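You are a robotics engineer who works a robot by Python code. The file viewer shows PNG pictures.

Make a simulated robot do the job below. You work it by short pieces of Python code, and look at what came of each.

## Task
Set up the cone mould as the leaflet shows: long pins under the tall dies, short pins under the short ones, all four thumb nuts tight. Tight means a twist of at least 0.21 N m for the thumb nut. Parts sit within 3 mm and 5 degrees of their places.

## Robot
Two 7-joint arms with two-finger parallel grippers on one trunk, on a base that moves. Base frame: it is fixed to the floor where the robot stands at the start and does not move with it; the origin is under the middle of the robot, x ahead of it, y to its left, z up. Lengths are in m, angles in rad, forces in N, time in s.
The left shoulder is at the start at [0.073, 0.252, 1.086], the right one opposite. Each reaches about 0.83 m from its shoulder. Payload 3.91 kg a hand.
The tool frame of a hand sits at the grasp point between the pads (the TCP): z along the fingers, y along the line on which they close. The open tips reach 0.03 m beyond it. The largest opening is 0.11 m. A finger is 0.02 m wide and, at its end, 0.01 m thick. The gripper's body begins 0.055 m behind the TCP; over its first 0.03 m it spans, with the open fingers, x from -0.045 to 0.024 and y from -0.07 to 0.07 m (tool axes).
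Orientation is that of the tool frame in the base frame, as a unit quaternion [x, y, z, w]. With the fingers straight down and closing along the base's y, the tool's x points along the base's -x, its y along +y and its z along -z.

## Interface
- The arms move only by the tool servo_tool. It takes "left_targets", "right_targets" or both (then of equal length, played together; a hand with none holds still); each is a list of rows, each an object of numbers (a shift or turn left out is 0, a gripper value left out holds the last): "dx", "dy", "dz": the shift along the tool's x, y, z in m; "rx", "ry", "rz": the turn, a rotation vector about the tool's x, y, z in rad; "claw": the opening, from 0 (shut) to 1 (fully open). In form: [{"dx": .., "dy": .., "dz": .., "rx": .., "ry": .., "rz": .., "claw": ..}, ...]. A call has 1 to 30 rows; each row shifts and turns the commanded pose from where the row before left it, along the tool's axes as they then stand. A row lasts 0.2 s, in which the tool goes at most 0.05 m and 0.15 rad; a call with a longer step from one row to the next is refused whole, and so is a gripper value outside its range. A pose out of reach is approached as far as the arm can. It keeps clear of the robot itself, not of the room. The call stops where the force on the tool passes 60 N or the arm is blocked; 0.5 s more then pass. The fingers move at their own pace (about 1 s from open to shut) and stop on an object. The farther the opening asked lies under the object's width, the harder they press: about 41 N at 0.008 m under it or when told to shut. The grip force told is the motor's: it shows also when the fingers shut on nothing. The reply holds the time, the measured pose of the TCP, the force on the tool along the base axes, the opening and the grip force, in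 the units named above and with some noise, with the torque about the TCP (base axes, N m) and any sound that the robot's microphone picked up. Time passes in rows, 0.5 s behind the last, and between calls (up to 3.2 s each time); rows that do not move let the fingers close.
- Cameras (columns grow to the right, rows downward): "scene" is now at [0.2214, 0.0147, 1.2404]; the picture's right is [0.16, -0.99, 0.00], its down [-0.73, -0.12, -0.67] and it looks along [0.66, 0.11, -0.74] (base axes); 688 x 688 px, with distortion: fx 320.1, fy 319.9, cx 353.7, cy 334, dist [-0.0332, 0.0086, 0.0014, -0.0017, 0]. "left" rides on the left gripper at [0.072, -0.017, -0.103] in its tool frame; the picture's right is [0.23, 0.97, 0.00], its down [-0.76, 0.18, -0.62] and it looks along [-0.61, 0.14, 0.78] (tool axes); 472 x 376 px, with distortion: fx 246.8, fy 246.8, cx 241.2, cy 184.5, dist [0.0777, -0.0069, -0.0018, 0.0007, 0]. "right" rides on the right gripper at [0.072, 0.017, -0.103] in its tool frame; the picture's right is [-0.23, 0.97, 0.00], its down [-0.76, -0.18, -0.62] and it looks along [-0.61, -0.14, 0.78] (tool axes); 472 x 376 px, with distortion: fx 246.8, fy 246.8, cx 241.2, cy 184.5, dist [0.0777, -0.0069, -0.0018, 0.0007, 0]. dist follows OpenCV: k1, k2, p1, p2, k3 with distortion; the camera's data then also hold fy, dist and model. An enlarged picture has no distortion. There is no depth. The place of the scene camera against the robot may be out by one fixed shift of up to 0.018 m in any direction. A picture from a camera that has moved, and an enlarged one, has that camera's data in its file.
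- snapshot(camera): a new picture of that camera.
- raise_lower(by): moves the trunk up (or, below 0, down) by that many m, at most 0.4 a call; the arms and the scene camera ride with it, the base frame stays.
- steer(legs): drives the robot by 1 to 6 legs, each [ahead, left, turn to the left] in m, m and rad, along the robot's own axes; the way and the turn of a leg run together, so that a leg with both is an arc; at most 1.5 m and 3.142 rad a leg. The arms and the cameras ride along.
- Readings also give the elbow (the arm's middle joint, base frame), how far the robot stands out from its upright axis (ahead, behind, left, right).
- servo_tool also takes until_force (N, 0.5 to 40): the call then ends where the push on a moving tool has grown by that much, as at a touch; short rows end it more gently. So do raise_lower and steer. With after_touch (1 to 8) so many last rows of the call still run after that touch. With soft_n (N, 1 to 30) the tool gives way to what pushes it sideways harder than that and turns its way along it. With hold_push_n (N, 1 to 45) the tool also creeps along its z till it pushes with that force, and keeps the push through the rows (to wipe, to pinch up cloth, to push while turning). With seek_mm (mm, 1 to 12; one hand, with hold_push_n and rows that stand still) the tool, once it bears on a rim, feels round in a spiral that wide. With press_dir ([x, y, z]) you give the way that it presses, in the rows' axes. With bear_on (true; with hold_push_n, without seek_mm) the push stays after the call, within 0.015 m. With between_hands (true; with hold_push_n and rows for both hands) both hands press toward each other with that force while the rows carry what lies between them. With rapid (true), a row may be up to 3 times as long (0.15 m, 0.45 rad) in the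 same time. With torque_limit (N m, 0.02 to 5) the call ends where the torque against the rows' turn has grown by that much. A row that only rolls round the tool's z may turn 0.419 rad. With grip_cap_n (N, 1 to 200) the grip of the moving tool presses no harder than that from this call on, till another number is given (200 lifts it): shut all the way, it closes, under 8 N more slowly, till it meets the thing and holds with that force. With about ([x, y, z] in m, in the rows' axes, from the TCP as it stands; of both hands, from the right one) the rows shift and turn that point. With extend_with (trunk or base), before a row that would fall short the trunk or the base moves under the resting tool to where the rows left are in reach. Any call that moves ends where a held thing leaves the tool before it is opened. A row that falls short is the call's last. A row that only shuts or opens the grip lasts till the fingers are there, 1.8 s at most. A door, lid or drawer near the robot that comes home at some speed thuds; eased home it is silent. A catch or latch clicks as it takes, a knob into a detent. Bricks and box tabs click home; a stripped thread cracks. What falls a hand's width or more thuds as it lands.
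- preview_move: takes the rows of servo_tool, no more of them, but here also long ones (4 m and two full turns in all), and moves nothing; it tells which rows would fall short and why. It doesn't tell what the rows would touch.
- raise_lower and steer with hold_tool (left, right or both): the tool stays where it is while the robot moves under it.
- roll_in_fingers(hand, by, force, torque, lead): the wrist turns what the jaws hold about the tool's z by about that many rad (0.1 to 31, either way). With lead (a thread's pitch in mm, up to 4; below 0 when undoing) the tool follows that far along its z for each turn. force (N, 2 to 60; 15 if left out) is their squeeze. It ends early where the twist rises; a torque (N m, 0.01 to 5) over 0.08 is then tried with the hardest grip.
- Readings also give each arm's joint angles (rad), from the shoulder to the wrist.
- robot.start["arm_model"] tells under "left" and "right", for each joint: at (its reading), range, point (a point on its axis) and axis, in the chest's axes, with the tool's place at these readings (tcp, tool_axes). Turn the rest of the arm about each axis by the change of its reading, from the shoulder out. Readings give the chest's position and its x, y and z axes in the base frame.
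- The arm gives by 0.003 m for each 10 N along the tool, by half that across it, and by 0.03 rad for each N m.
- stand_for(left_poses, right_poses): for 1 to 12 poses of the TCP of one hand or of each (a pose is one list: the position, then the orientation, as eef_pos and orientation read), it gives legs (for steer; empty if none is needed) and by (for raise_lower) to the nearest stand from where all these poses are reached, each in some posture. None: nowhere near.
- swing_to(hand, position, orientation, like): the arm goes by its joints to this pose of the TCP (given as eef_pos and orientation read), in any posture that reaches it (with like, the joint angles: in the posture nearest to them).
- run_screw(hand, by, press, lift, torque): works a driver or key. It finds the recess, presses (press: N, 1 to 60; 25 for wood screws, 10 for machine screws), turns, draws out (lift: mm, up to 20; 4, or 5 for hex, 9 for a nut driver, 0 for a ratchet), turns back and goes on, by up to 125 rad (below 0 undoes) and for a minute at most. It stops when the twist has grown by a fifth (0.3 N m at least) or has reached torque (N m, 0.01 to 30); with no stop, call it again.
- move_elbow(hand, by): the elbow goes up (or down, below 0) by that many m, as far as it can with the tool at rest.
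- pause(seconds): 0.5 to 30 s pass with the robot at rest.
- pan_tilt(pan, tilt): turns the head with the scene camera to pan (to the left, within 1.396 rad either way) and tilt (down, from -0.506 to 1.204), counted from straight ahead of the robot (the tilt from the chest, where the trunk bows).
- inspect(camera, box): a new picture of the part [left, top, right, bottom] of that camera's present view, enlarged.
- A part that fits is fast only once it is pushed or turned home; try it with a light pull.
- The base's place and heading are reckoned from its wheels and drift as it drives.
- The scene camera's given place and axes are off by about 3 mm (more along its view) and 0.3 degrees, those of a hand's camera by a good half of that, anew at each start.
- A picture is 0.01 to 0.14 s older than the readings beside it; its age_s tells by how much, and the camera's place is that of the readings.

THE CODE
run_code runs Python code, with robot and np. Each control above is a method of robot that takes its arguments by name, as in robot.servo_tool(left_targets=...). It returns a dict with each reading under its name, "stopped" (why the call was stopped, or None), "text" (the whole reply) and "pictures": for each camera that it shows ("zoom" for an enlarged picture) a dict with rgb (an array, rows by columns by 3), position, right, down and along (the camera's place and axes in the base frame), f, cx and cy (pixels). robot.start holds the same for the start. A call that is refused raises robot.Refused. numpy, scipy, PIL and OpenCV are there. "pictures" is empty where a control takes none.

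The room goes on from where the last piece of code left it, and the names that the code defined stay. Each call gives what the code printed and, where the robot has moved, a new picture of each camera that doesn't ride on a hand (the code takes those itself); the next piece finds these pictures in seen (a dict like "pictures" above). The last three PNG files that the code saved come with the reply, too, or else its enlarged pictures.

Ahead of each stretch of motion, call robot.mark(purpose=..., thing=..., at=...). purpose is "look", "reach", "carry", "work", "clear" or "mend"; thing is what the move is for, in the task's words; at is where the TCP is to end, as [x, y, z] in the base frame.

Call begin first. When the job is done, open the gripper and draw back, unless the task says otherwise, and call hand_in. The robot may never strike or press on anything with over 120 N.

Request:
begin()

```text
The code runs in /workdir/runs/start0.
time_s: 0.0
left_eef_pos: [0.524, 0.3098, 1.1734]
left_orientation: [0.0, 1.0, -0.001, 0.001]
left_contact_force: [0.5, -0.5, -0.2]
left_torque: [0.02, 0.01, 0.01]
left_gripper_width: 0.1097
left_finger_force: 0.0
left_joint angles: [-0.07, 2.491, 0.864, 1.382, 2.274, -1.703, 0.506]
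left_elbow: [0.2449, 0.4382, 1.3049]
right_eef_pos: [0.3992, -0.1676, 1.1327]
right_orientation: [0.0, 1.0, 0.001, 0.0]
right_contact_force: [-0.2, 0.4, -0.9]
right_torque: [0.01, 0.03, 0.01]
right_gripper_width: 0.1102
right_finger_force: 0.0
right_joint angles: [2.405, 0.66, -1.159, 1.944, -1.094, 2.011, -1.698]
right_elbow: [0.3321, -0.4356, 1.1809]
trunk travel left (down, up): [-0.35, 0.164]
robot x, y, heading: [0.002, 0.0014, 0.003]
stands out: [0.573, 0.306, 0.516, 0.507]
chest position: [0.056, 0.0, 1.0961]
chest axes: [[0.8595, 0.0, -0.5112], [0.0, 1.0, 0.0], [0.5112, 0.0, 0.8595]]
head pan, tilt: [0.162, 0.84]
at 0 s; pictures: scene
```

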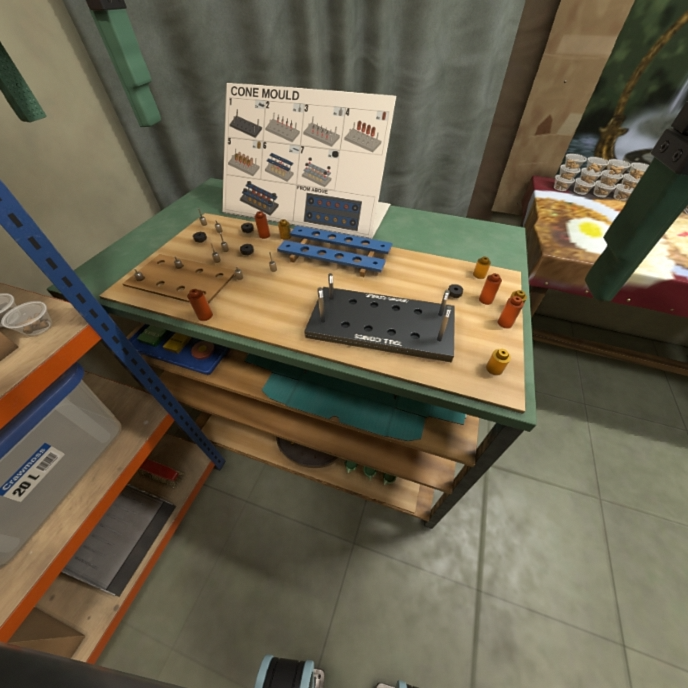

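```python
from PIL import Image
print(robot.start.keys())
s=robot.start['pictures']['scene']
print({k:v for k,v in s.items() if k!='rgb'})
print(robot.start['arm_model'])
def save(p,name,scale=1):
    im=Image.fromarray(p['rgb'] if isinstance(p,dict) else p)
    if scale!=1: im=im.resize((int(im.width*scale),int(im.height*scale)),Image.LANCZOS)
    im.save(name)
r=robot.inspect(camera='scene',box=[215,70,405,245]); z1=r['pictures']['zoom']; save(z1,'z1.png')
print(r['text'], z1['rgb'].shape,{k:v for k,v in z1.items() if k!='rgb'})
r=robot.inspect(camera='scene',box=[110,180,300,335]); z2=r['pictures']['zoom']; save(z2,'z2.png')
r=robot.inspect(camera='scene',box=[270,200,540,400]); z3=r['pictures']['zoom']; save(z3,'z3.png')
```

```text
dict_keys(['stopped', 'text', 'time_s', 'left_eef_pos', 'left_orientation', 'left_contact_force', 'left_torque', 'left_gripper_width', 'left_finger_force', 'left_joint angles', 'left_elbow', 'right_eef_pos', 'right_orientation', 'right_contact_force', 'right_torque', 'right_gripper_width', 'right_finger_force', 'right_joint angles', 'right_elbow', 'trunk travel left (down, up)', 'robot x, y, heading', 'stands out', 'chest position', 'chest axes', 'head pan, tilt', 'pictures', 'arm_model'])
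{'position': array([0.2214, 0.0147, 1.2404]), 'right': array([ 0.1617, -0.9868,  0.    ]), 'down': array([-0.7349, -0.1204, -0.6674]), 'along': array([ 0.6586,  0.1079, -0.7447]), 'f': 320.1, 'cx': 353.7, 'cy': 334.0, 'fy': 319.9, 'dist': array([-0.0332,  0.0086,  0.0014, -0.0017,  0.    ]), 'model': 'radial', 'age_s': 0.029}
{'left': {'at': [-0.06981, 2.49024, 0.86481, 1.3816, 2.27364, -1.70327, 0.50615], 'range': [[-1.15192, 2.96706], [-0.40143, 2.56563], [-2.56563, 2.56563], [0.03491, 2.51327], [-2.86234, 2.86234], [-2.00713, 2.00713], [-3.00197, 3.00197]], 'point': [[0.02, 0.182, 0.0], [0.02, 0.252, 0.0], [0.0255, 0.3125, 0.0792], [0.0588, 0.4356, 0.2765], [0.1233, 0.4097, 0.3522], [0.2649, 0.3093, 0.4685], [0.2929, 0.3093, 0.4212]], 'axis': [[0.0, -1.0, 0.0], [0.9976, 0.0, -0.0698], [-0.0555, -0.6062, -0.7934], [0.7317, 0.516, -0.4455], [-0.6777, 0.4804, -0.5567], [-0.417, -0.8747, -0.2471], [-0.5108, 0.0007, 0.8597]], 'slides': [False, False, False, False, False, False, False], 'tcp': [0.3619, 0.3092, 0.3052], 'tool_axes': [[-0.8597, 0.0, -0.5108], [0.0003, 1.0, -0.0006], [0.5108, -0.0007, -0.8597]]}, 'right': {'at': [2.40524, 0.65904, -1.15942, 1.9436, -1.09432, 2.00992, -1.69821], 'range': [[-1.15192, 2.96706], [-0.40143, 2.56563], [-2.56563, 2.56563], [0.03491, 2.51327], [-2.86234, 2.86234], [-2.00713, 2.00713], [-3.00197, 3.00197]], 'point': [[0.02, -0.182, 0.0], [0.02, -0.252, 0.0], [0.073, -0.3131, 0.0585], [0.1991, -0.434, 0.2155], [0.2032, -0.355, 0.281], [0.1785, -0.1674, 0.3696], [0.2066, -0.1674, 0.3223]], 'axis': [[0.0, -1.0, 0.0], [0.7409, 0.0, -0.6716], [0.531, -0.6123, 0.5858], [-0.8435, -0.3162, 0.4342], [-0.1183, 0.8979, 0.4241], [-0.8524, 0.1272, -0.5071], [0.5112, -0.0003, -0.8594]], 'slides': [False, False, False, False, False, False, False], 'tcp':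 [0.2757, -0.1675, 0.2063], 'tool_axes': [[-0.8594, 0.0002, -0.5112], [0.0003, 1.0, -0.0002], [0.5112, -0.0003, -0.8594]]}}
3.54 times; it has an f, cx and cy of its own (688, 688, 3) {'position': array([0.2214, 0.0147, 1.2404]), 'right': array([ 0.1617, -0.9868,  0.    ]), 'down': array([-0.7349, -0.1204, -0.6674]), 'along': array([ 0.6586,  0.1079, -0.7447]), 'f': 1132.0, 'cx': 500.8, 'cy': 981.3, 'age_s': 0.029}
at 0 s; pictures: z1.png, z2.png, z3.png
```

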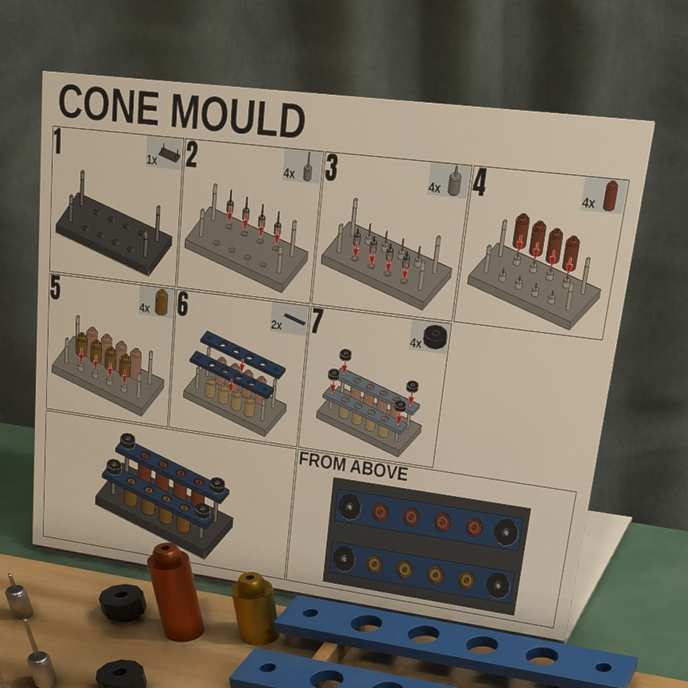

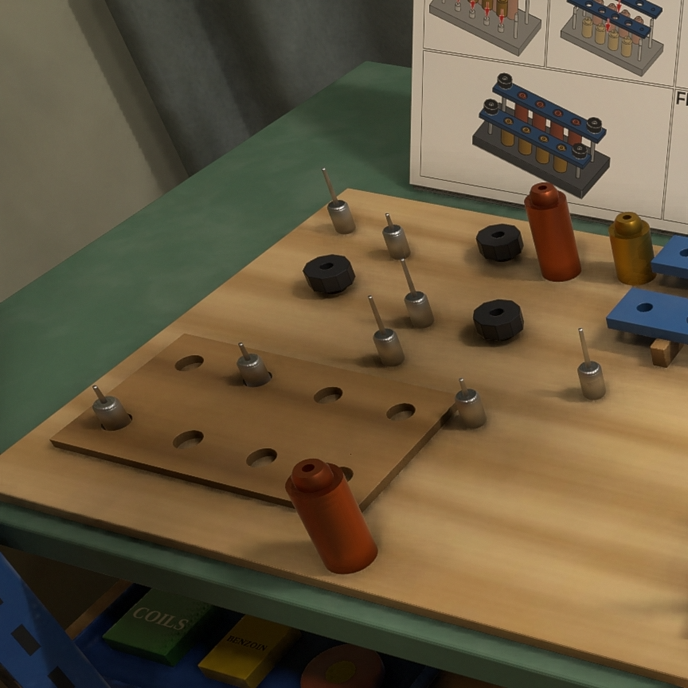

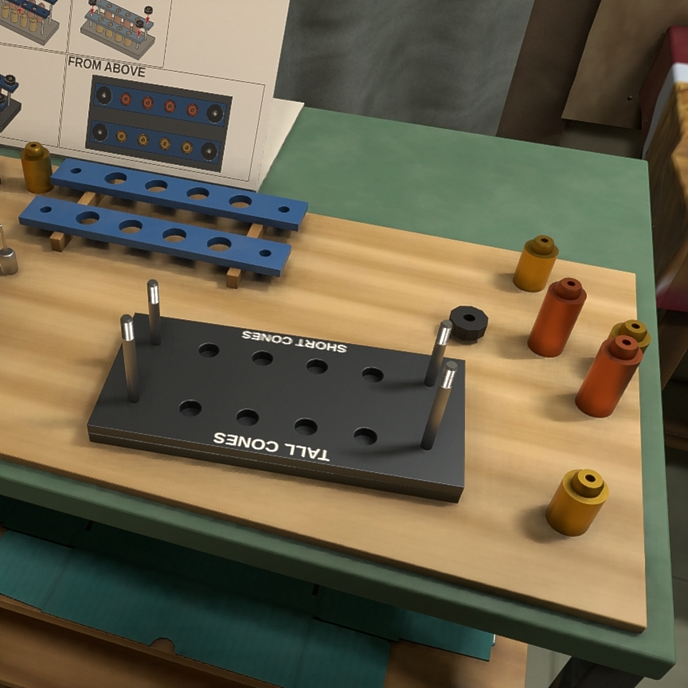

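```python
r=robot.inspect(camera='scene',box=[220,90,320,190]); save(r['pictures']['zoom'],'z1.png',1.5)
r=robot.inspect(camera='scene',box=[295,90,395,190]); save(r['pictures']['zoom'],'z2.png',1.5)
r=robot.inspect(camera='scene',box=[230,140,370,235]); save(r['pictures']['zoom'],'z3.png',1.5)
```

```text
at 0 s; pictures: z1.png, z2.png, z3.png
```

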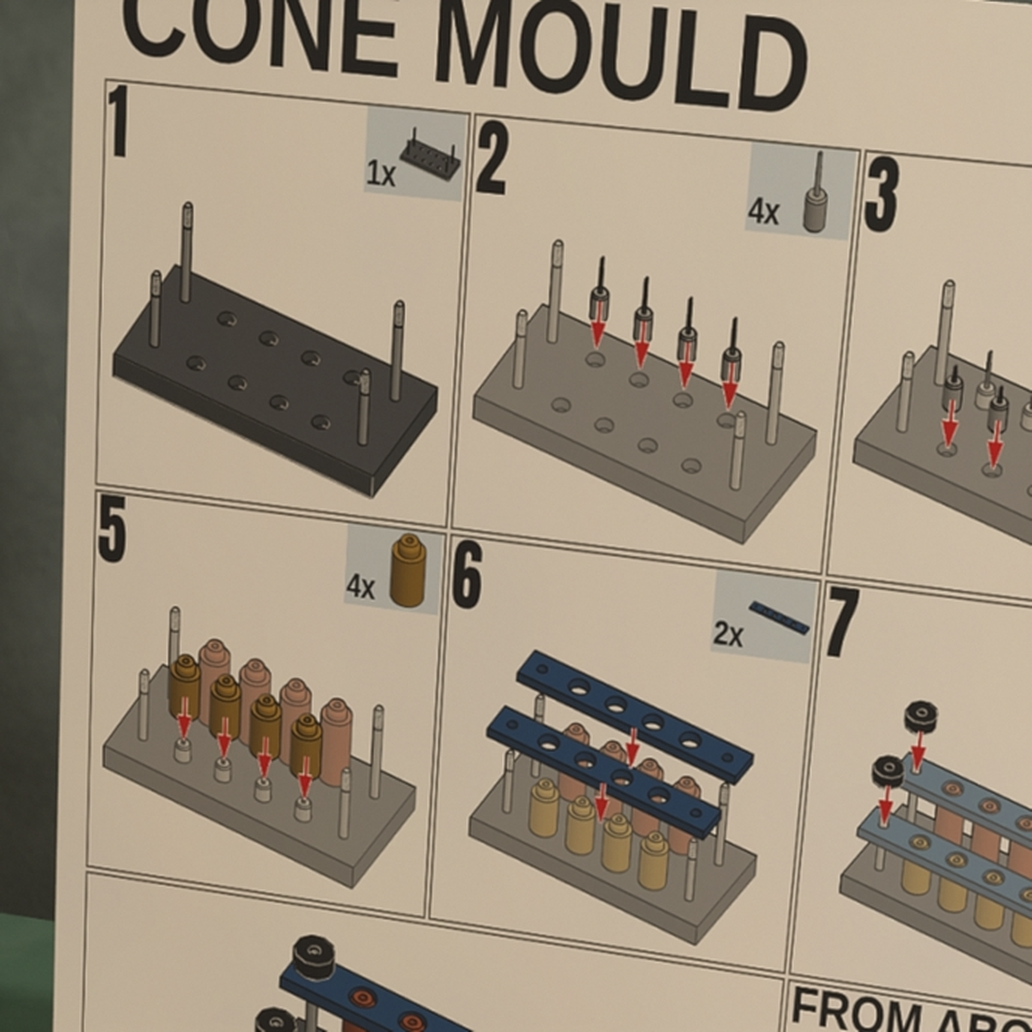

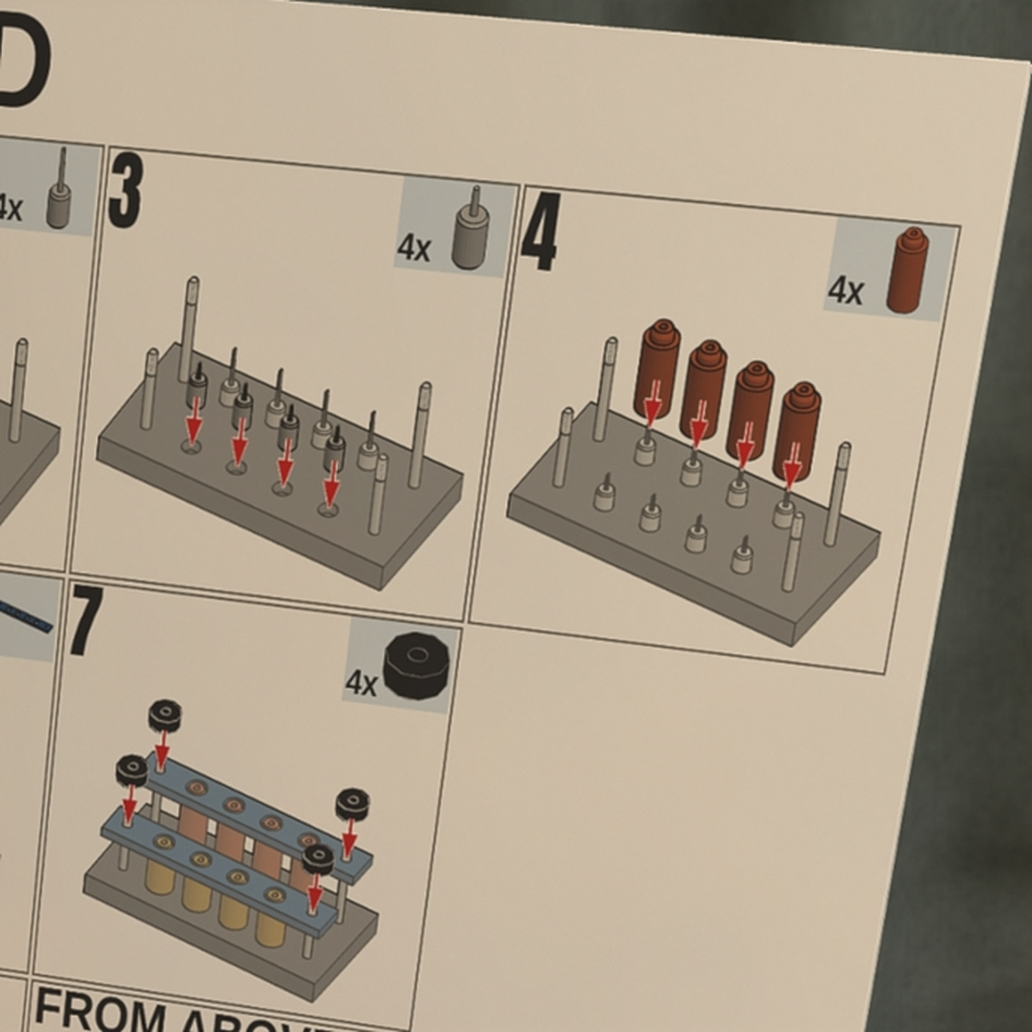

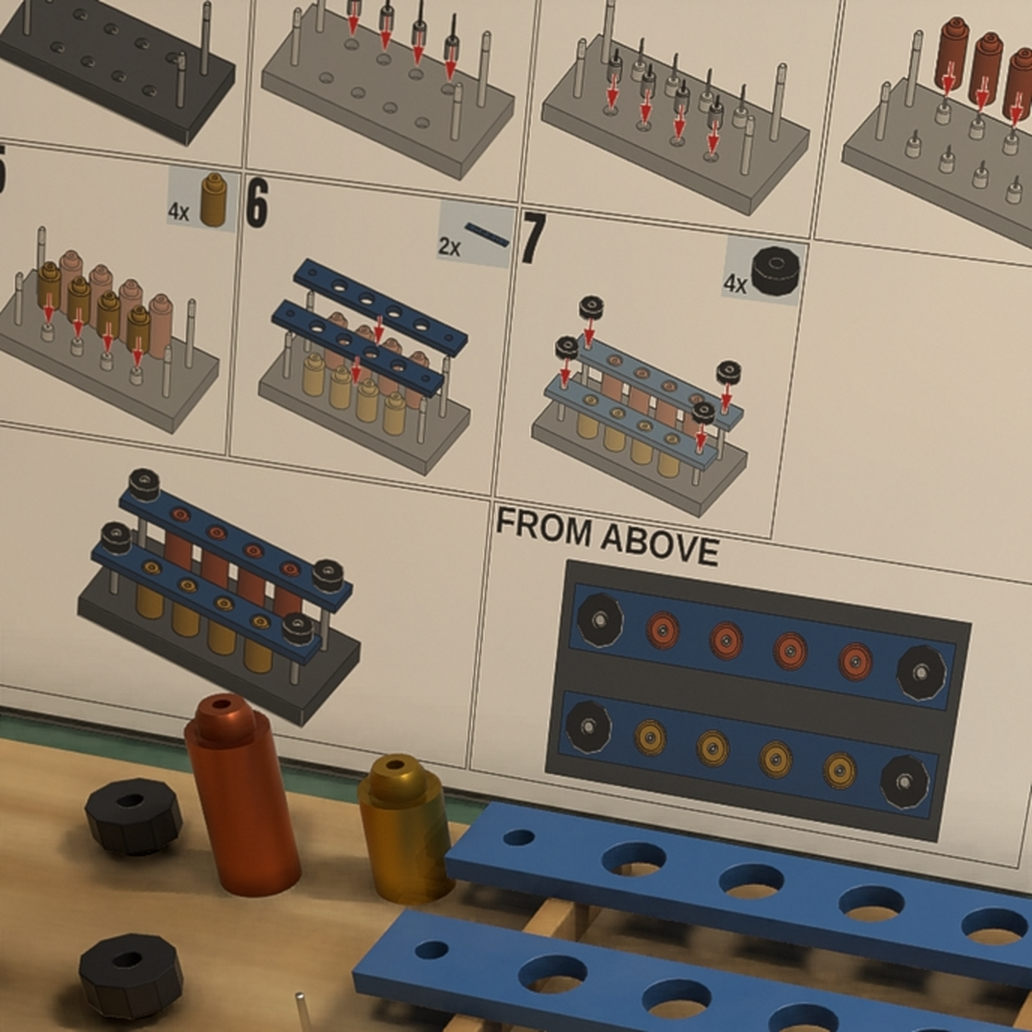

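```python
L0=robot.snapshot(camera='left')['pictures']['left']; R0=robot.snapshot(camera='right')['pictures']['right']
S0=robot.snapshot(camera='scene')['pictures']['scene']
save(L0,'l.png',2);save(R0,'r.png',2)
for p in (L0,R0): print({k:v for k,v in p.items() if k!='rgb'})
```

```text
{'position': array([0.4514, 0.2924, 1.2742]), 'right': array([-0.2271,  0.9738,  0.    ]), 'down': array([0.7621, 0.1777, 0.6227]), 'along': array([ 0.6064,  0.1414, -0.7825]), 'f': 246.8, 'cx': 241.2, 'cy': 184.5, 'fy': 246.8, 'dist': array([ 0.0777, -0.0069, -0.0018,  0.0007,  0.    ]), 'model': 'radial', 'age_s': 0.019}
{'position': array([ 0.3264, -0.1506,  1.2352]), 'right': array([ 0.2268,  0.9739, -0.0012]), 'down': array([ 0.7614, -0.1765,  0.6237]), 'along': array([ 0.6074, -0.1423, -0.7817]), 'f': 246.8, 'cx': 241.2, 'cy': 184.5, 'fy': 246.8, 'dist': array([ 0.0777, -0.0069, -0.0018,  0.0007,  0.    ]), 'model': 'radial', 'age_s': 0.025}
at 0 s; pictures: l.png, r.png
```

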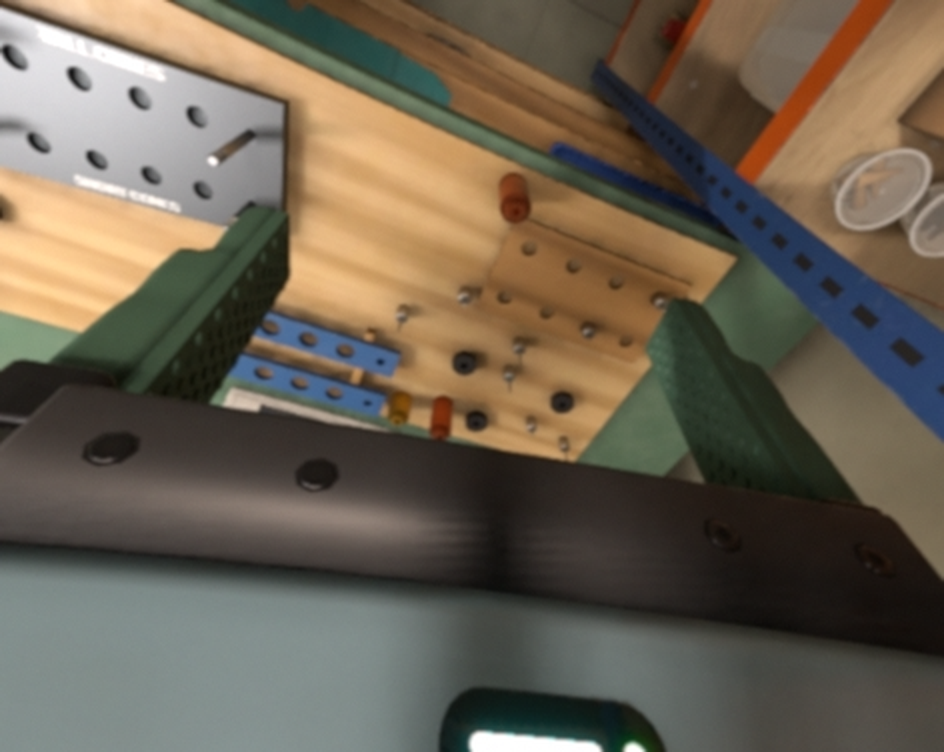

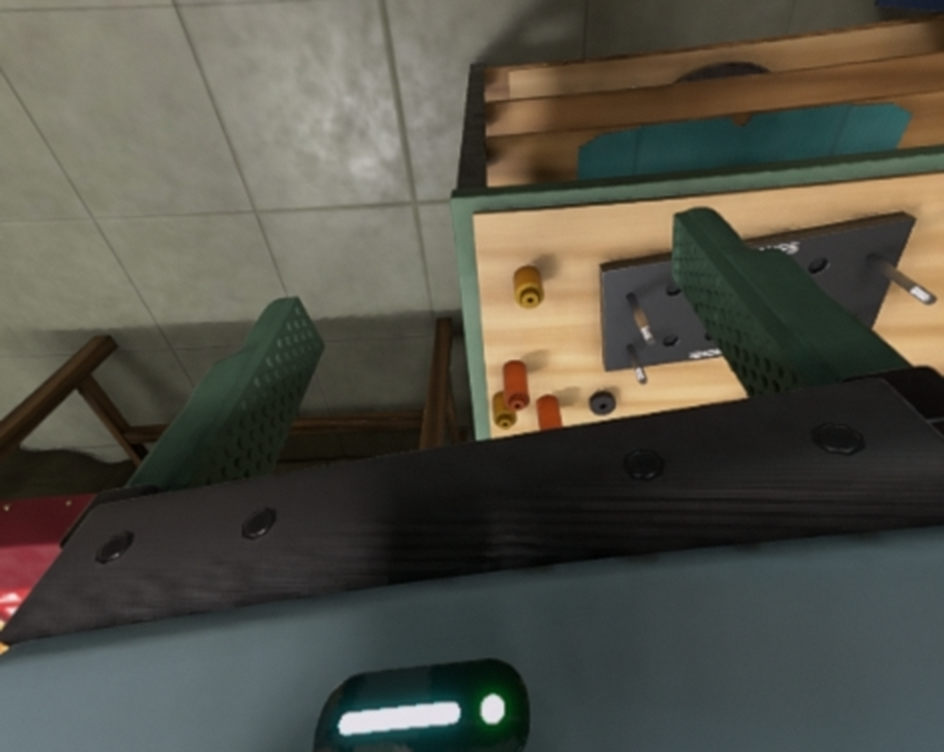

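```python
import cv2
from scipy.spatial.transform import Rotation as Rot
from scipy.optimize import least_squares
np.set_printoptions(precision=4,suppress=True,linewidth=160)
def ray(p,u,v):
    f=p['f']; fy=p.get('fy',f)
    if p.get('dist') is not None:
        K=np.array([[f,0,p['cx']],[0,fy,p['cy']],[0,0,1.]])
        x,y=cv2.undistortPoints(np.array([[[u,v]]],float),K,np.array(p['dist'],float))[0,0]
    else: x,y=(u-p['cx'])/f,(v-p['cy'])/fy
    d=np.array(p['along'])+x*np.array(p['right'])+y*np.array(p['down'])
    return np.array(p['position'],float),d/np.linalg.norm(d)
def onz(p,u,v,z):
    o,d=ray(p,u,v); return o+d*(z-o[2])/d[2]
def proj(p,X):
    X=np.atleast_2d(X)-np.array(p['position'])
    c=np.stack([X@p['right'],X@p['down'],X@p['along']],1)
    x,y=c[:,0]/c[:,2],c[:,1]/c[:,2]
    if p.get('dist') is not None:
        k1,k2,p1,p2,k3=p['dist']; r2=x*x+y*y; g=1+k1*r2+k2*r2**2+k3*r2**3
        x,y=x*g+2*p1*x*y+p2*(r2+2*x*x), y*g+p1*(r2+2*y*y)+2*p2*x*y
    return np.stack([x*p['f']+p['cx'],y*p.get('fy',p['f'])+p['cy']],1).squeeze()
def tri(obs):
    A=np.zeros((3,3));b=np.zeros(3);rs=[ray(*o) for o in obs]
    for o,d in rs:
        M=np.eye(3)-np.outer(d,d);A+=M;b+=M@o
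    X=np.linalg.solve(A,b)
    return X,[round(float(np.linalg.norm(np.cross(X-o,d)))*1000,1) for o,d in rs]
def zoom(cam,box,name=None,scale=1):
    p=robot.inspect(camera=cam,box=[float(b) for b in box])['pictures']['zoom']
    if name: save(p,name,scale)
    return p
zs=zoom('scene',[295,230,470,405],'z1.png')
zl=zoom('left',[0,0,160,128],'z2.png')
zr=zoom('right',[230,80,472,240],'z3.png')
print(zl['rgb'].shape,zr['rgb'].shape)
```

```text
(376, 472, 3) (376, 472, 3)
at 0 s; pictures: z1.png, z2.png, z3.png
```

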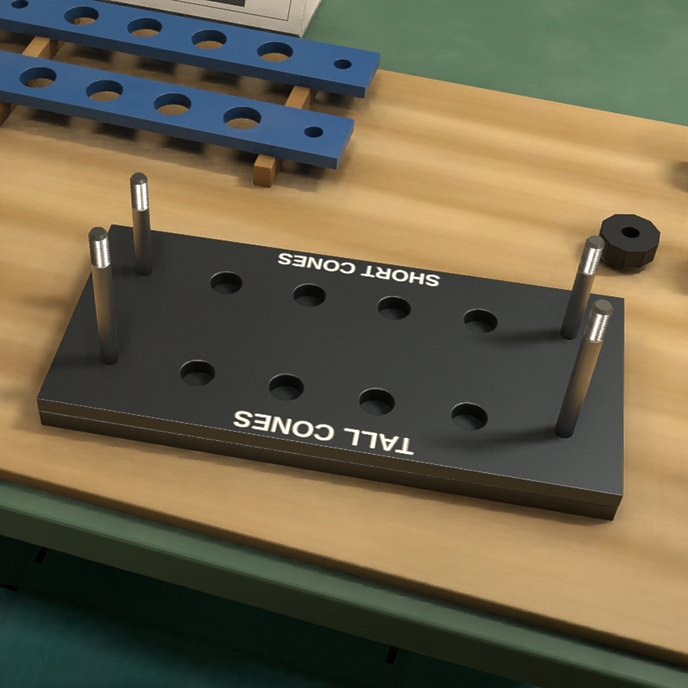

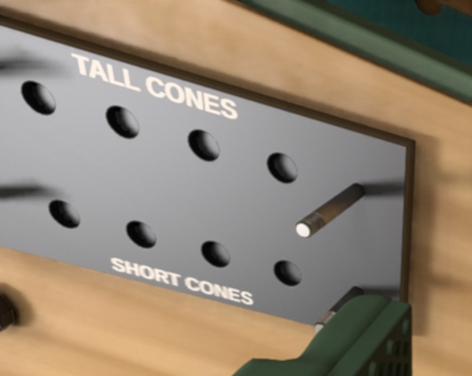

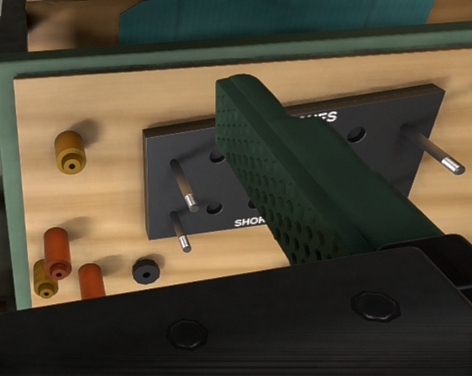

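```python
Ts=[(197.5,373),(286.5,387),(377,401.5),(469.5,416.5)];Ss=[(226,283),(309,295),(394,308),(480,321)]
Tl=[(281.5,167),(203.5,145),(122.5,121.5),(38.5,97.5)];Sl=[(287,273),(215,254),(141,234),(64,213)]
for a,b in zip(Ts+Ss,Tl+Sl): print(tri([(zs,*a),(zl,*b)]))
print('lr',tri([(zl,281.5,167),(zr,356,134)]),tri([(zl,64,213),(zr,213,208)]))
print('post',tri([(zl,303,229),(zr,461,169)]),tri([(zs,98,232),(zl,303,229),(zr,461,169)]))
print(tri([(zs,603,304),(zr,196,208)]),tri([(zs,594,241),(zr,187,248)]))
print('corner',tri([(zl,408,146),(zr,444,91)]),tri([(zl,408,146),(zs,38,398)]),tri([(zr,143,136),(zs,622,495)]))
```

```text
(array([0.5985, 0.0928, 0.8332]), [2.3, 2.3])
(array([0.5974, 0.0525, 0.8317]), [2.7, 2.7])
(array([0.5958, 0.0121, 0.8306]), [3.1, 3.1])
(array([ 0.5942, -0.0285,  0.8294]), [3.4, 3.4])
(array([0.6576, 0.0898, 0.8345]), [2.7, 2.7])
(array([0.6562, 0.0498, 0.8335]), [3.1, 3.1])
(array([0.6548, 0.0094, 0.8321]), [3.5, 3.5])
(array([ 0.6528, -0.0309,  0.8315]), [3.7, 3.7])
lr (array([0.5996, 0.0903, 0.823 ]), [0.4, 0.4]) (array([ 0.6538, -0.0336,  0.8224]), [0.0, 0.0])
post (array([0.6012, 0.1308, 0.8969]), [1.0, 1.0]) (array([0.6014, 0.1314, 0.9021]), [5.8, 1.5, 4.9])
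(array([ 0.582 , -0.0704,  0.9139]), [3.3, 3.3]) (array([ 0.6412, -0.0734,  0.8941]), [4.5, 4.5])
corner (array([0.5743, 0.1573, 0.821 ]), [0.3, 0.3]) (array([0.5723, 0.1595, 0.8334]), [2.1, 2.1]) (array([ 0.5545, -0.0945,  0.8361]), [3.7, 3.7])
at 0 s; pictures: none, as the robot has not moved
```

```python
zs2=zoom('scene',[120,195,235,310],'z1.png',1.5)
zs3=zoom('scene',[185,200,300,315],'z2.png',1.5)
zl2=zoom('left',[175,80,355,235],'z3.png',2.2)
print(zl2['rgb'].shape)
```

```text
(376, 472, 3)
at 0 s; pictures: z1.png, z2.png, z3.png
```

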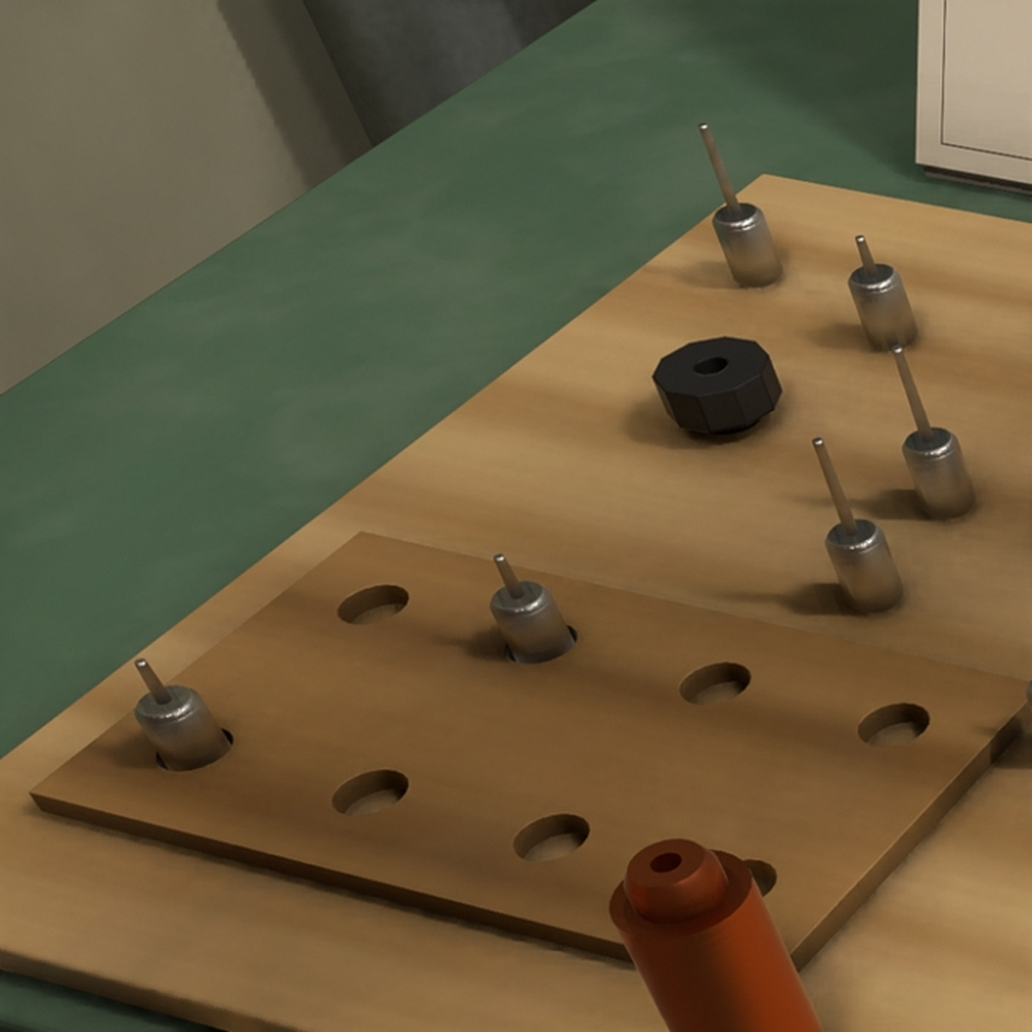

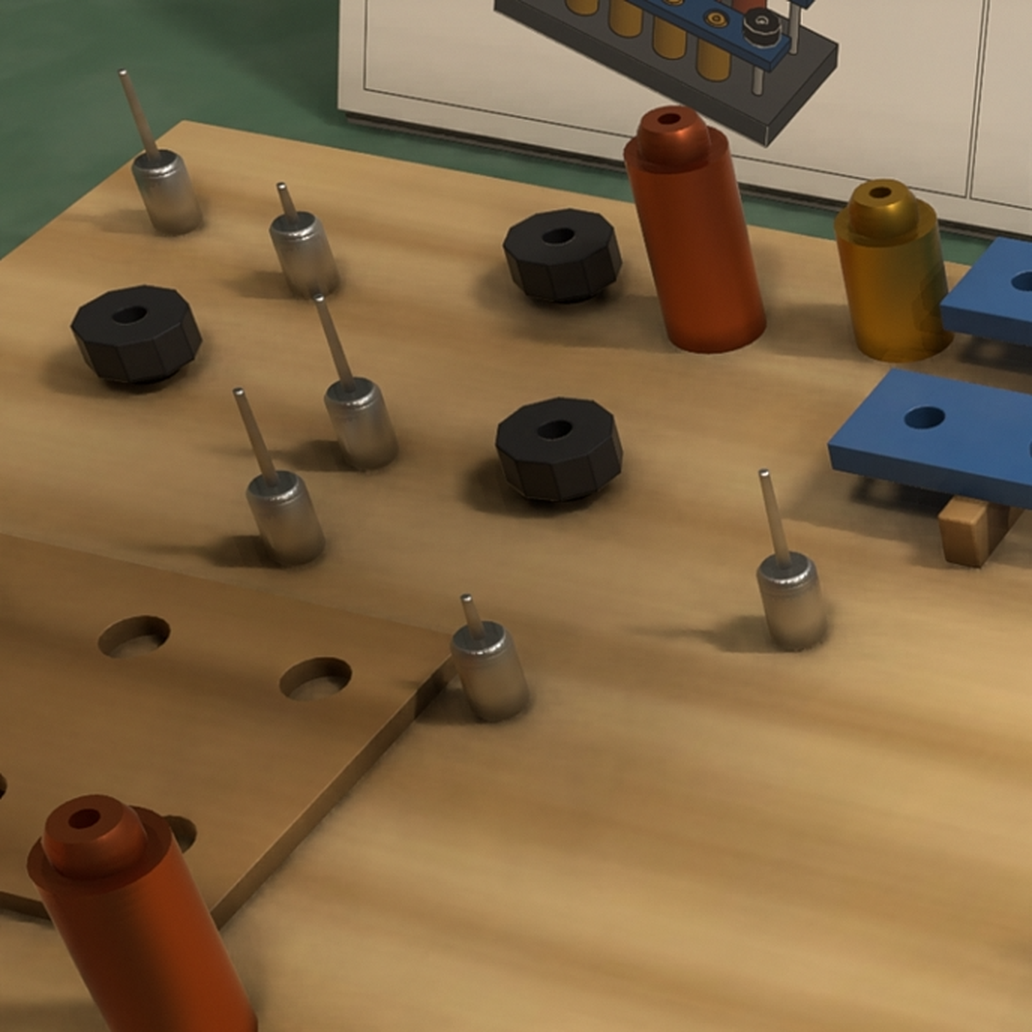

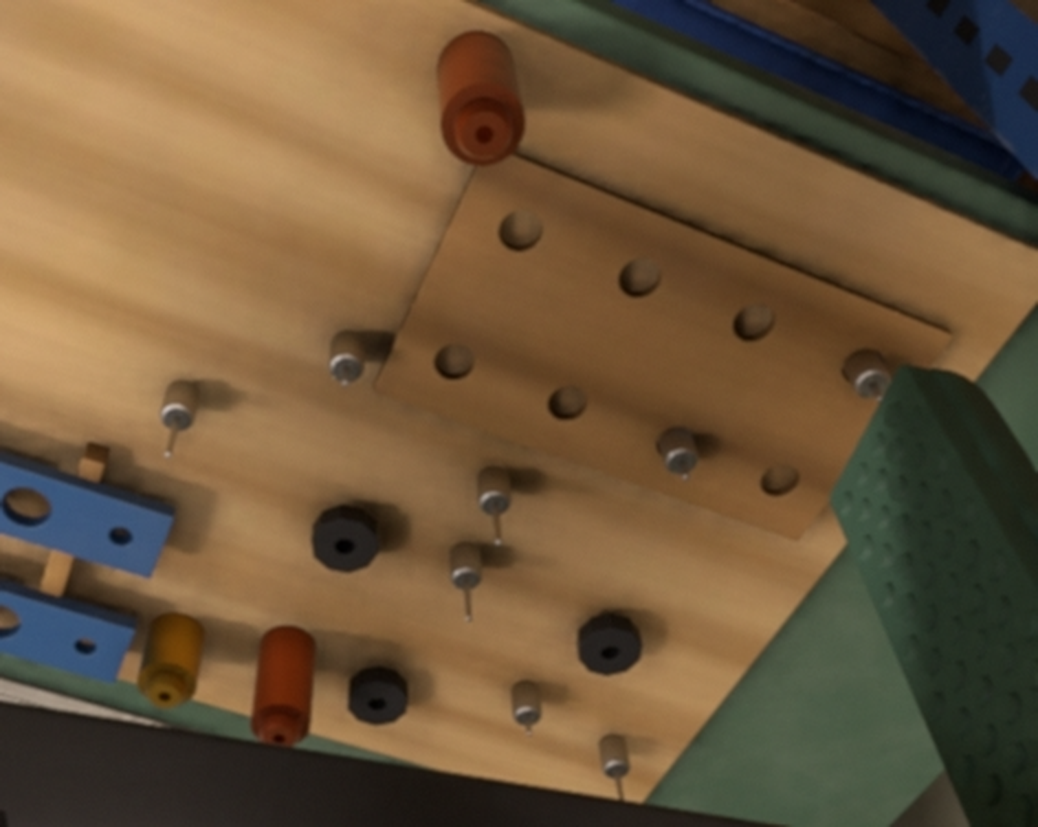

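```python
zs4=zoom('scene',[430,250,560,380],'z1.png',1.5)
zs5=zoom('scene',[272,190,398,316],'z2.png',1.5)
zr2=zoom('right',[230,120,350,220],'z3.png',2.2)
```

```text
at 0 s; pictures: z1.png, z2.png, z3.png
```

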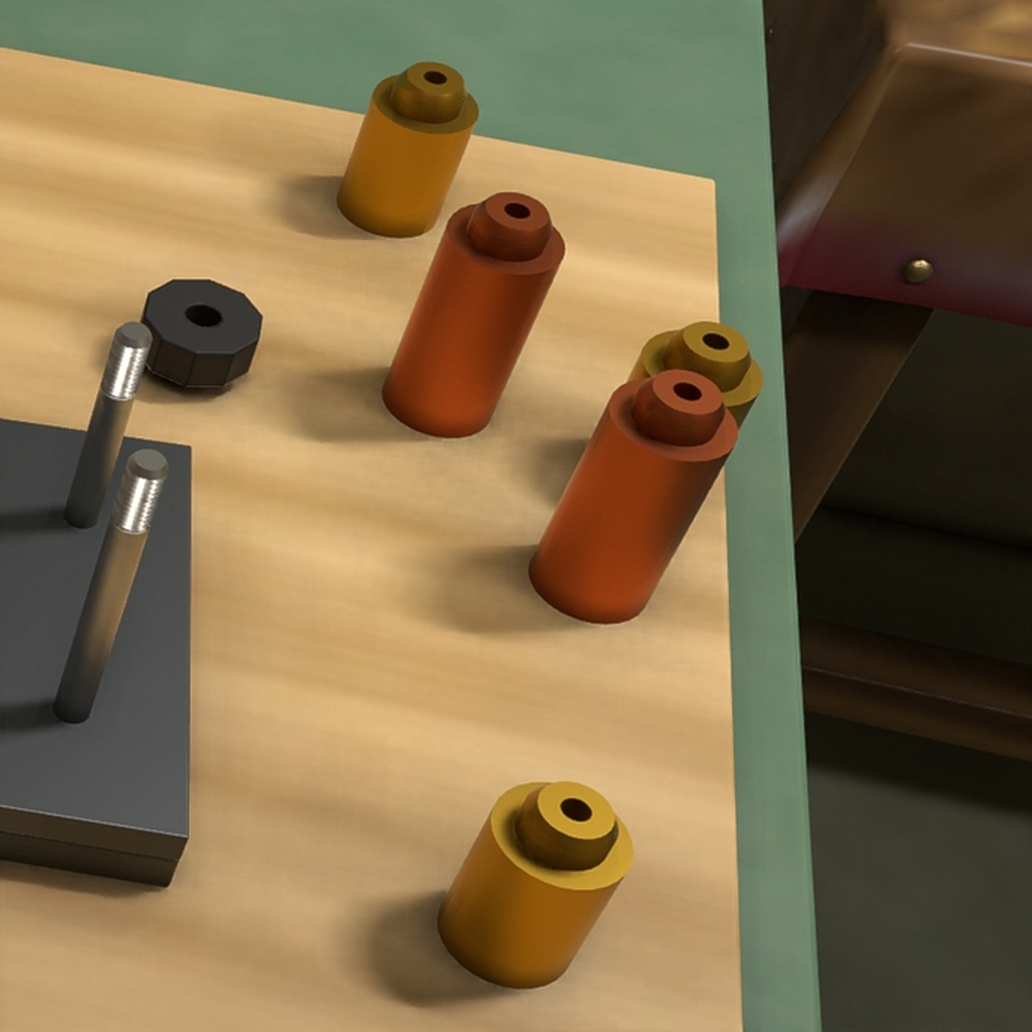

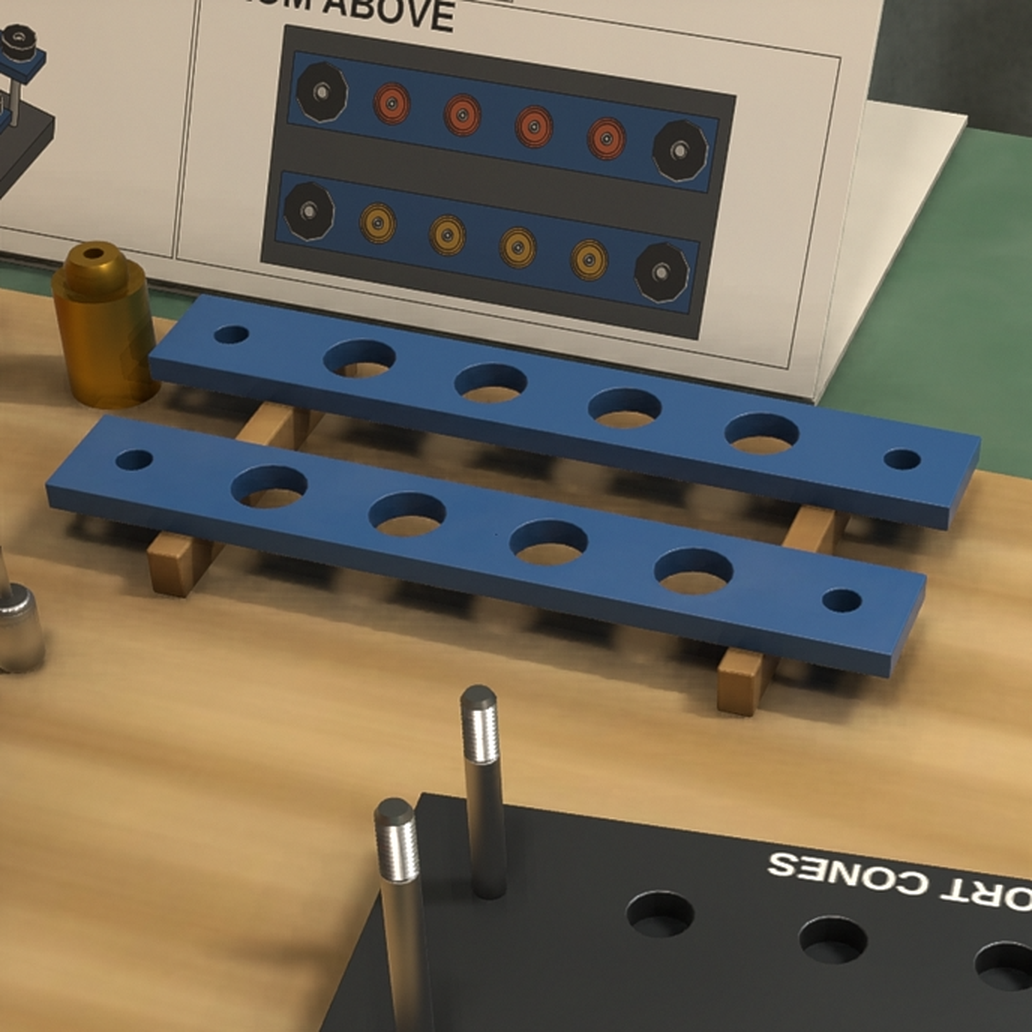

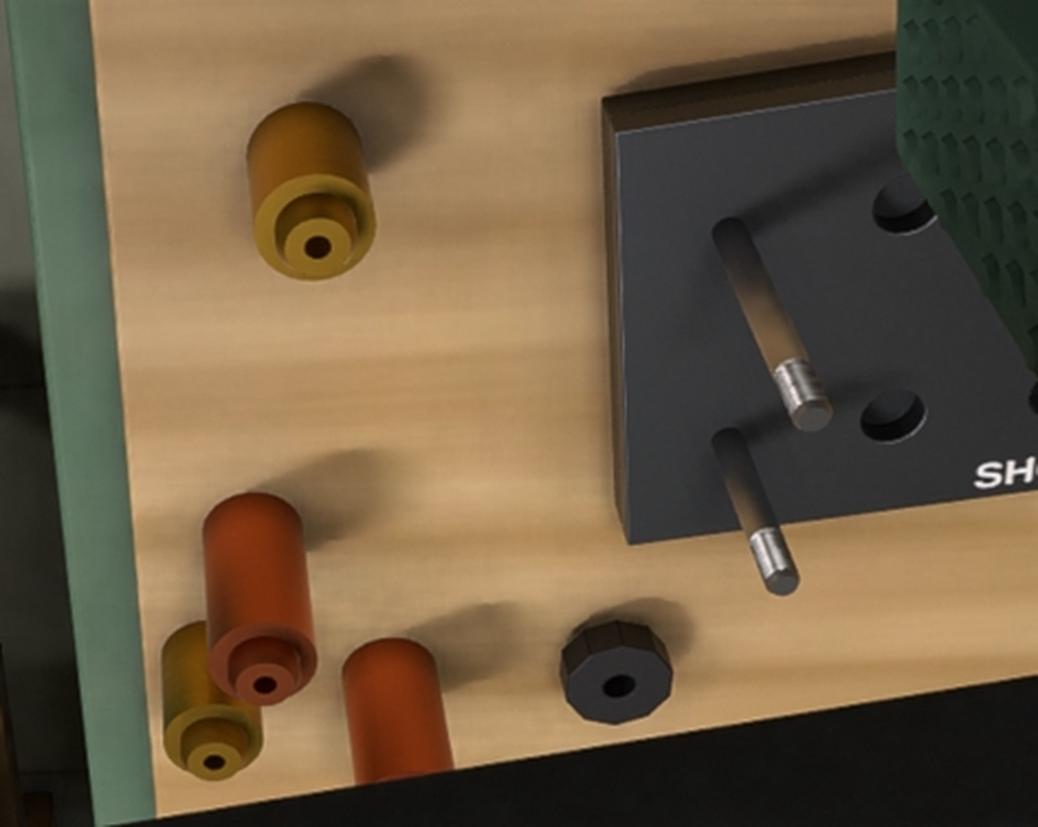

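```python
def o(p,u,v,s=1): return (p,(u+.5)/s-.5,(v+.5)/s-.5)
F={}
for i in range(4):
    F['T%d'%i]=[('s',o(zs,*Ts[i])),('l',o(zl,*Tl[i]))]; F['S%d'%i]=[('s',o(zs,*Ss[i])),('l',o(zl,*Sl[i]))]
F['T0'].append(('r',o(zr,356,134)));F['S3'].append(('r',o(zr2,893,416,2.2)))
def add(n,*a):
    F[n]=[]
    for p,u,v in a:
        c='l' if (p is zl or p is zl2) else 'r' if (p is zr or p is zr2) else 's'
        sc=2.2 if (p is zl2 or p is zr2) else 1 if (p is zs or p is zl or p is zr) else 1.5
        F[n].append((c,o(p,u,v,sc)))
add('D1',(zs3,85,818),(zl2,484,133));add('D2',(zs3,669,119),(zl2,279,738));add('d1',(zs3,880,192),(zl2,164,696))
add('N1',(zs3,554,429),(zl2,344,546));add('N2',(zs3,557,236),(zl2,376,704));add('N3',(zs3,130,315),(zl2,610,652))
add('P1',(zs3,765,472),(zl2,167.5,454));add('P2',(zs3,238,391),(zl2,498,541));add('P3',(zs3,319,297),(zl2,469,619));add('P4',(zs3,123,72))
add('p1',(zs3,467,597),(zl2,345,382));add('p2',(zs3,282,186),(zl2,529,728));add('p3',(zs2,499,557),(zl2,685,476));add('p4',(zs2,141,662))
add('B1L',(zs5,134,460),(zl2,120,536));add('B2L',(zs5,231,334),(zl2,85,646));add('B1R',(zs5,841,601));add('B2R',(zs5,902,459))
add('k1',(zs3,315,678),(zl2,454,361));add('k2',(zs3,133,637),(zl2,567,402));add('k3',(zs2,373,604),(zl2,779,480));add('k4',(zs2,370,792),(zl2,754,321));add('k5',(zs2,551,837),(zl2,640,276))
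add('d2',(zs4,576,810),(zr2,317,247));add('d3',(zs4,716,342),(zr2,214,762));add('d4',(zs4,435,78))
add('D3',(zs4,687,391),(zr2,265,684));add('D4',(zs4,517,211));add('N4',(zs4,204,316),(zr2,619,685))
add('uL',(zs5,394,809),(zl,303,229),(zr,461,169));add('uR',(zs4,147,462),(zr2,812,413));add('vL',(zs5,478,695));add('vR',(zs4,134,333),(zr2,782,581))
add('cNR',(zs4,188,836),(zr2,617,132));add('cFR',(zs4,191,447),(zr2,630,544));add('cNL',(zs,38,398),(zl,408,146));add('cFL',(zs5,422,793))
grp=lambda n:{'T':'pl','S':'pl','c':'pl'}.get(n[0],n[0])
names=list(F); groups=sorted(set(map(grp,names)))
def adj(p,c):
    R=Rot.from_rotvec(c[3:]).as_matrix(); q=dict(p)
    q['position']=np.array(p['position'])+c[:3]
    for k in('right','down','along'): q[k]=R@np.array(p[k])
    return q
def unpack(x):
    C={'s':x[:6],'l':x[6:12],'r':x[12:18]}; Z=dict(zip(groups,x[18:18+len(groups)]))
    xy=x[18+len(groups):].reshape(-1,2)
    return C,Z,{n:np.r_[xy[i],Z[grp(n)]] for i,n in enumerate(names)}
def res(x):
    C,Z,X=unpack(x);r=[]
    for n in names:
        for c,(p,u,v) in F[n]:
            r+=list((proj(adj(p,C[c]),X[n])-[u,v])/p['f']/(0.0007 if c=='s' else 0.001))
    r+=list(C['s']/np.r_[[.01]*3,[.004]*3])+list(C['l']/np.r_[[.0015]*3,[.003]*3])+list(C['r']/np.r_[[.0015]*3,[.003]*3])
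    return np.array(r)
x0=np.r_[np.zeros(18),[.84]*len(groups),np.array([onz(*F[n][0][1],.84)[:2] for n in names]).ravel()]
sol=least_squares(res,x0);C,Z,X=unpack(sol.x)
print(C,Z,np.sqrt(np.mean(sol.fun**2)),np.abs(sol.fun).max())
for n in names: print(n,X[n])
```

```text
{'s': array([ 0.0044,  0.0028, -0.0131, -0.0047,  0.0039, -0.0024]), 'l': array([-0.0003,  0.0001, -0.0003, -0.    ,  0.0004,  0.0032]), 'r': array([ 0.0002, -0.0002,  0.0006,  0.0006,  0.0004, -0.0023])} {'B': np.float64(0.8271262545078297), 'D': np.float64(0.8653098578040844), 'N': np.float64(0.8211141253301936), 'P': np.float64(0.8509725251969786), 'd': np.float64(0.8470410465010079), 'k': np.float64(0.8111572345213486), 'p': np.float64(0.8363997193024217), 'pl': np.float64(0.8222426078530654), 'u': np.float64(0.8966105196668046), 'v': np.float64(0.8778276087458072)} 0.4071330787245877 1.669080544381168
T0 [0.6004 0.0907 0.8222]
S0 [0.6608 0.0877 0.8222]
T1 [0.5985 0.0506 0.8222]
S1 [0.6589 0.0475 0.8222]
T2 [0.5964 0.0105 0.8222]
S2 [0.6567 0.0074 0.8222]
T3 [ 0.5944 -0.0297  0.8222]
S3 [ 0.6545 -0.0329  0.8222]
D1 [0.5964 0.3554 0.8653]
D2 [0.8781 0.3411 0.8653]
d1 [0.8827 0.2888 0.847 ]
N1 [0.8009 0.3528 0.8211]
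N2 [0.8904 0.3876 0.8211]
N3 [0.8333 0.4843 0.8211]
P1 [0.7499 0.2738 0.851 ]
P2 [0.7612 0.4084 0.851 ]
P3 [0.804  0.4078 0.851 ]
P4 [0.9037 0.5108 0.851 ]
p1 [0.7118 0.3344 0.8364]
p2 [0.8761 0.4567 0.8364]
p3 [0.7229 0.476  0.8364]
p4 [0.6713 0.5349 0.8364]
B1L [0.8127 0.2586 0.8271]
B2L [0.8795 0.2498 0.8271]
B1R [0.7804 0.0602 0.8271]
B2R [0.8477 0.0512 0.8271]
k1 [0.7074 0.3772 0.8112]
k2 [0.7151 0.4268 0.8112]
k3 [0.7314 0.526  0.8112]
k4 [0.6635 0.4859 0.8112]
k5 [0.6555 0.4363 0.8112]
d2 [ 0.56   -0.1622  0.847 ]
d3 [ 0.7096 -0.2156  0.847 ]
d4 [ 0.807  -0.1624  0.847 ]
D3 [ 0.6683 -0.195   0.8653]
D4 [ 0.7274 -0.1668  0.8653]
N4 [ 0.7317 -0.1056  0.8211]
uL [0.6021 0.1311 0.8966]
uR [ 0.5916 -0.0697  0.8966]
vL [0.6635 0.1283 0.8778]
vR [ 0.6526 -0.0732  0.8778]
cNR [ 0.5613 -0.0931  0.8222]
cFR [ 0.6809 -0.0994  0.8222]
cNL [0.574  0.1577 0.8222]
cFL [0.6939 0.1514 0.8222]
at 0 s; pictures: none, as the robot has not moved
```

```python
def circ(c,r,z,n=48):
    a=np.linspace(0,2*np.pi,n); return np.c_[c[0]+r*np.cos(a),c[1]+r*np.sin(a),np.full(n,z)]
def overlay(p,curves,name,scale=1.5,col=(0,255,0)):
    im=np.array(Image.fromarray(p['rgb']).resize((int(p['rgb'].shape[1]*scale),int(p['rgb'].shape[0]*scale)),Image.LANCZOS))
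    for c in curves:
        uv=(np.atleast_2d(proj(p,c))+.5)*scale-.5
        if np.abs(uv).max()>1e4: continue
        cv2.polylines(im,[np.round(uv*16).astype(np.int32)],False,col,1,cv2.LINE_AA,4)
    Image.fromarray(im).save(name)
ZB=0.806
cur=[]
for n in names:
    c=X[n]
    if n[0] in 'Pp': cur+=[circ(c,.007,ZB),circ(c,.007,ZB+.020)]
    if n[0] in 'Dd': cur+=[circ(c,.014,ZB),circ(c,.014,c[2]-.008),circ(c,.0075,c[2])]
    if n[0]=='N': cur+=[circ(c,.016,c[2]),circ(c,.016,c[2]-.011),circ(c,.004,c[2])]
    if n[0] in 'TS': cur+=[circ(c,.0075,c[2])]
    if n[0] in 'uv': cur+=[circ(c,.004,Z['pl']),circ(c,.004,c[2])]
    if n[0]=='B': cur+=[circ(c,.005,c[2])]
    if n[0]=='c': cur+=[np.array([c,[c[0],c[1],ZB]])]
overlay(adj(zs3,C['s']),cur,'z1.png');overlay(adj(zs4,C['s']),cur,'z2.png');overlay(adj(zs5,C['s']),cur,'z3.png')
A5=adj(zs5,C['s'])
for uv in [(47,483),(108,413),(926,575),(890,655),(149,354),(200,294),(981,437),(948,509),(269,487),(407,514),(548,542),(693,571)]:
    print(uv,onz(*o(A5,*uv,1.5),Z['B']))
```

```text
(47, 483) [0.7979 0.2784 0.8271]
(108, 413) [0.8337 0.2725 0.8271]
(926, 575) [0.7952 0.0396 0.8271]
(890, 655) [0.7598 0.0454 0.8271]
(149, 354) [0.8653 0.2701 0.8271]
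(200, 294) [0.8997 0.2649 0.8271]
(981, 437) [0.8621 0.0307 0.8271]
(948, 509) [0.826  0.0366 0.8271]
(269, 487) [0.8059 0.2187 0.8271]
(407, 514) [0.7998 0.1791 0.8271]
(548, 542) [0.7934 0.1395 0.8271]
(693, 571) [0.787  0.0998 0.8271]
at 0 s; pictures: z1.png, z2.png, z3.png
```

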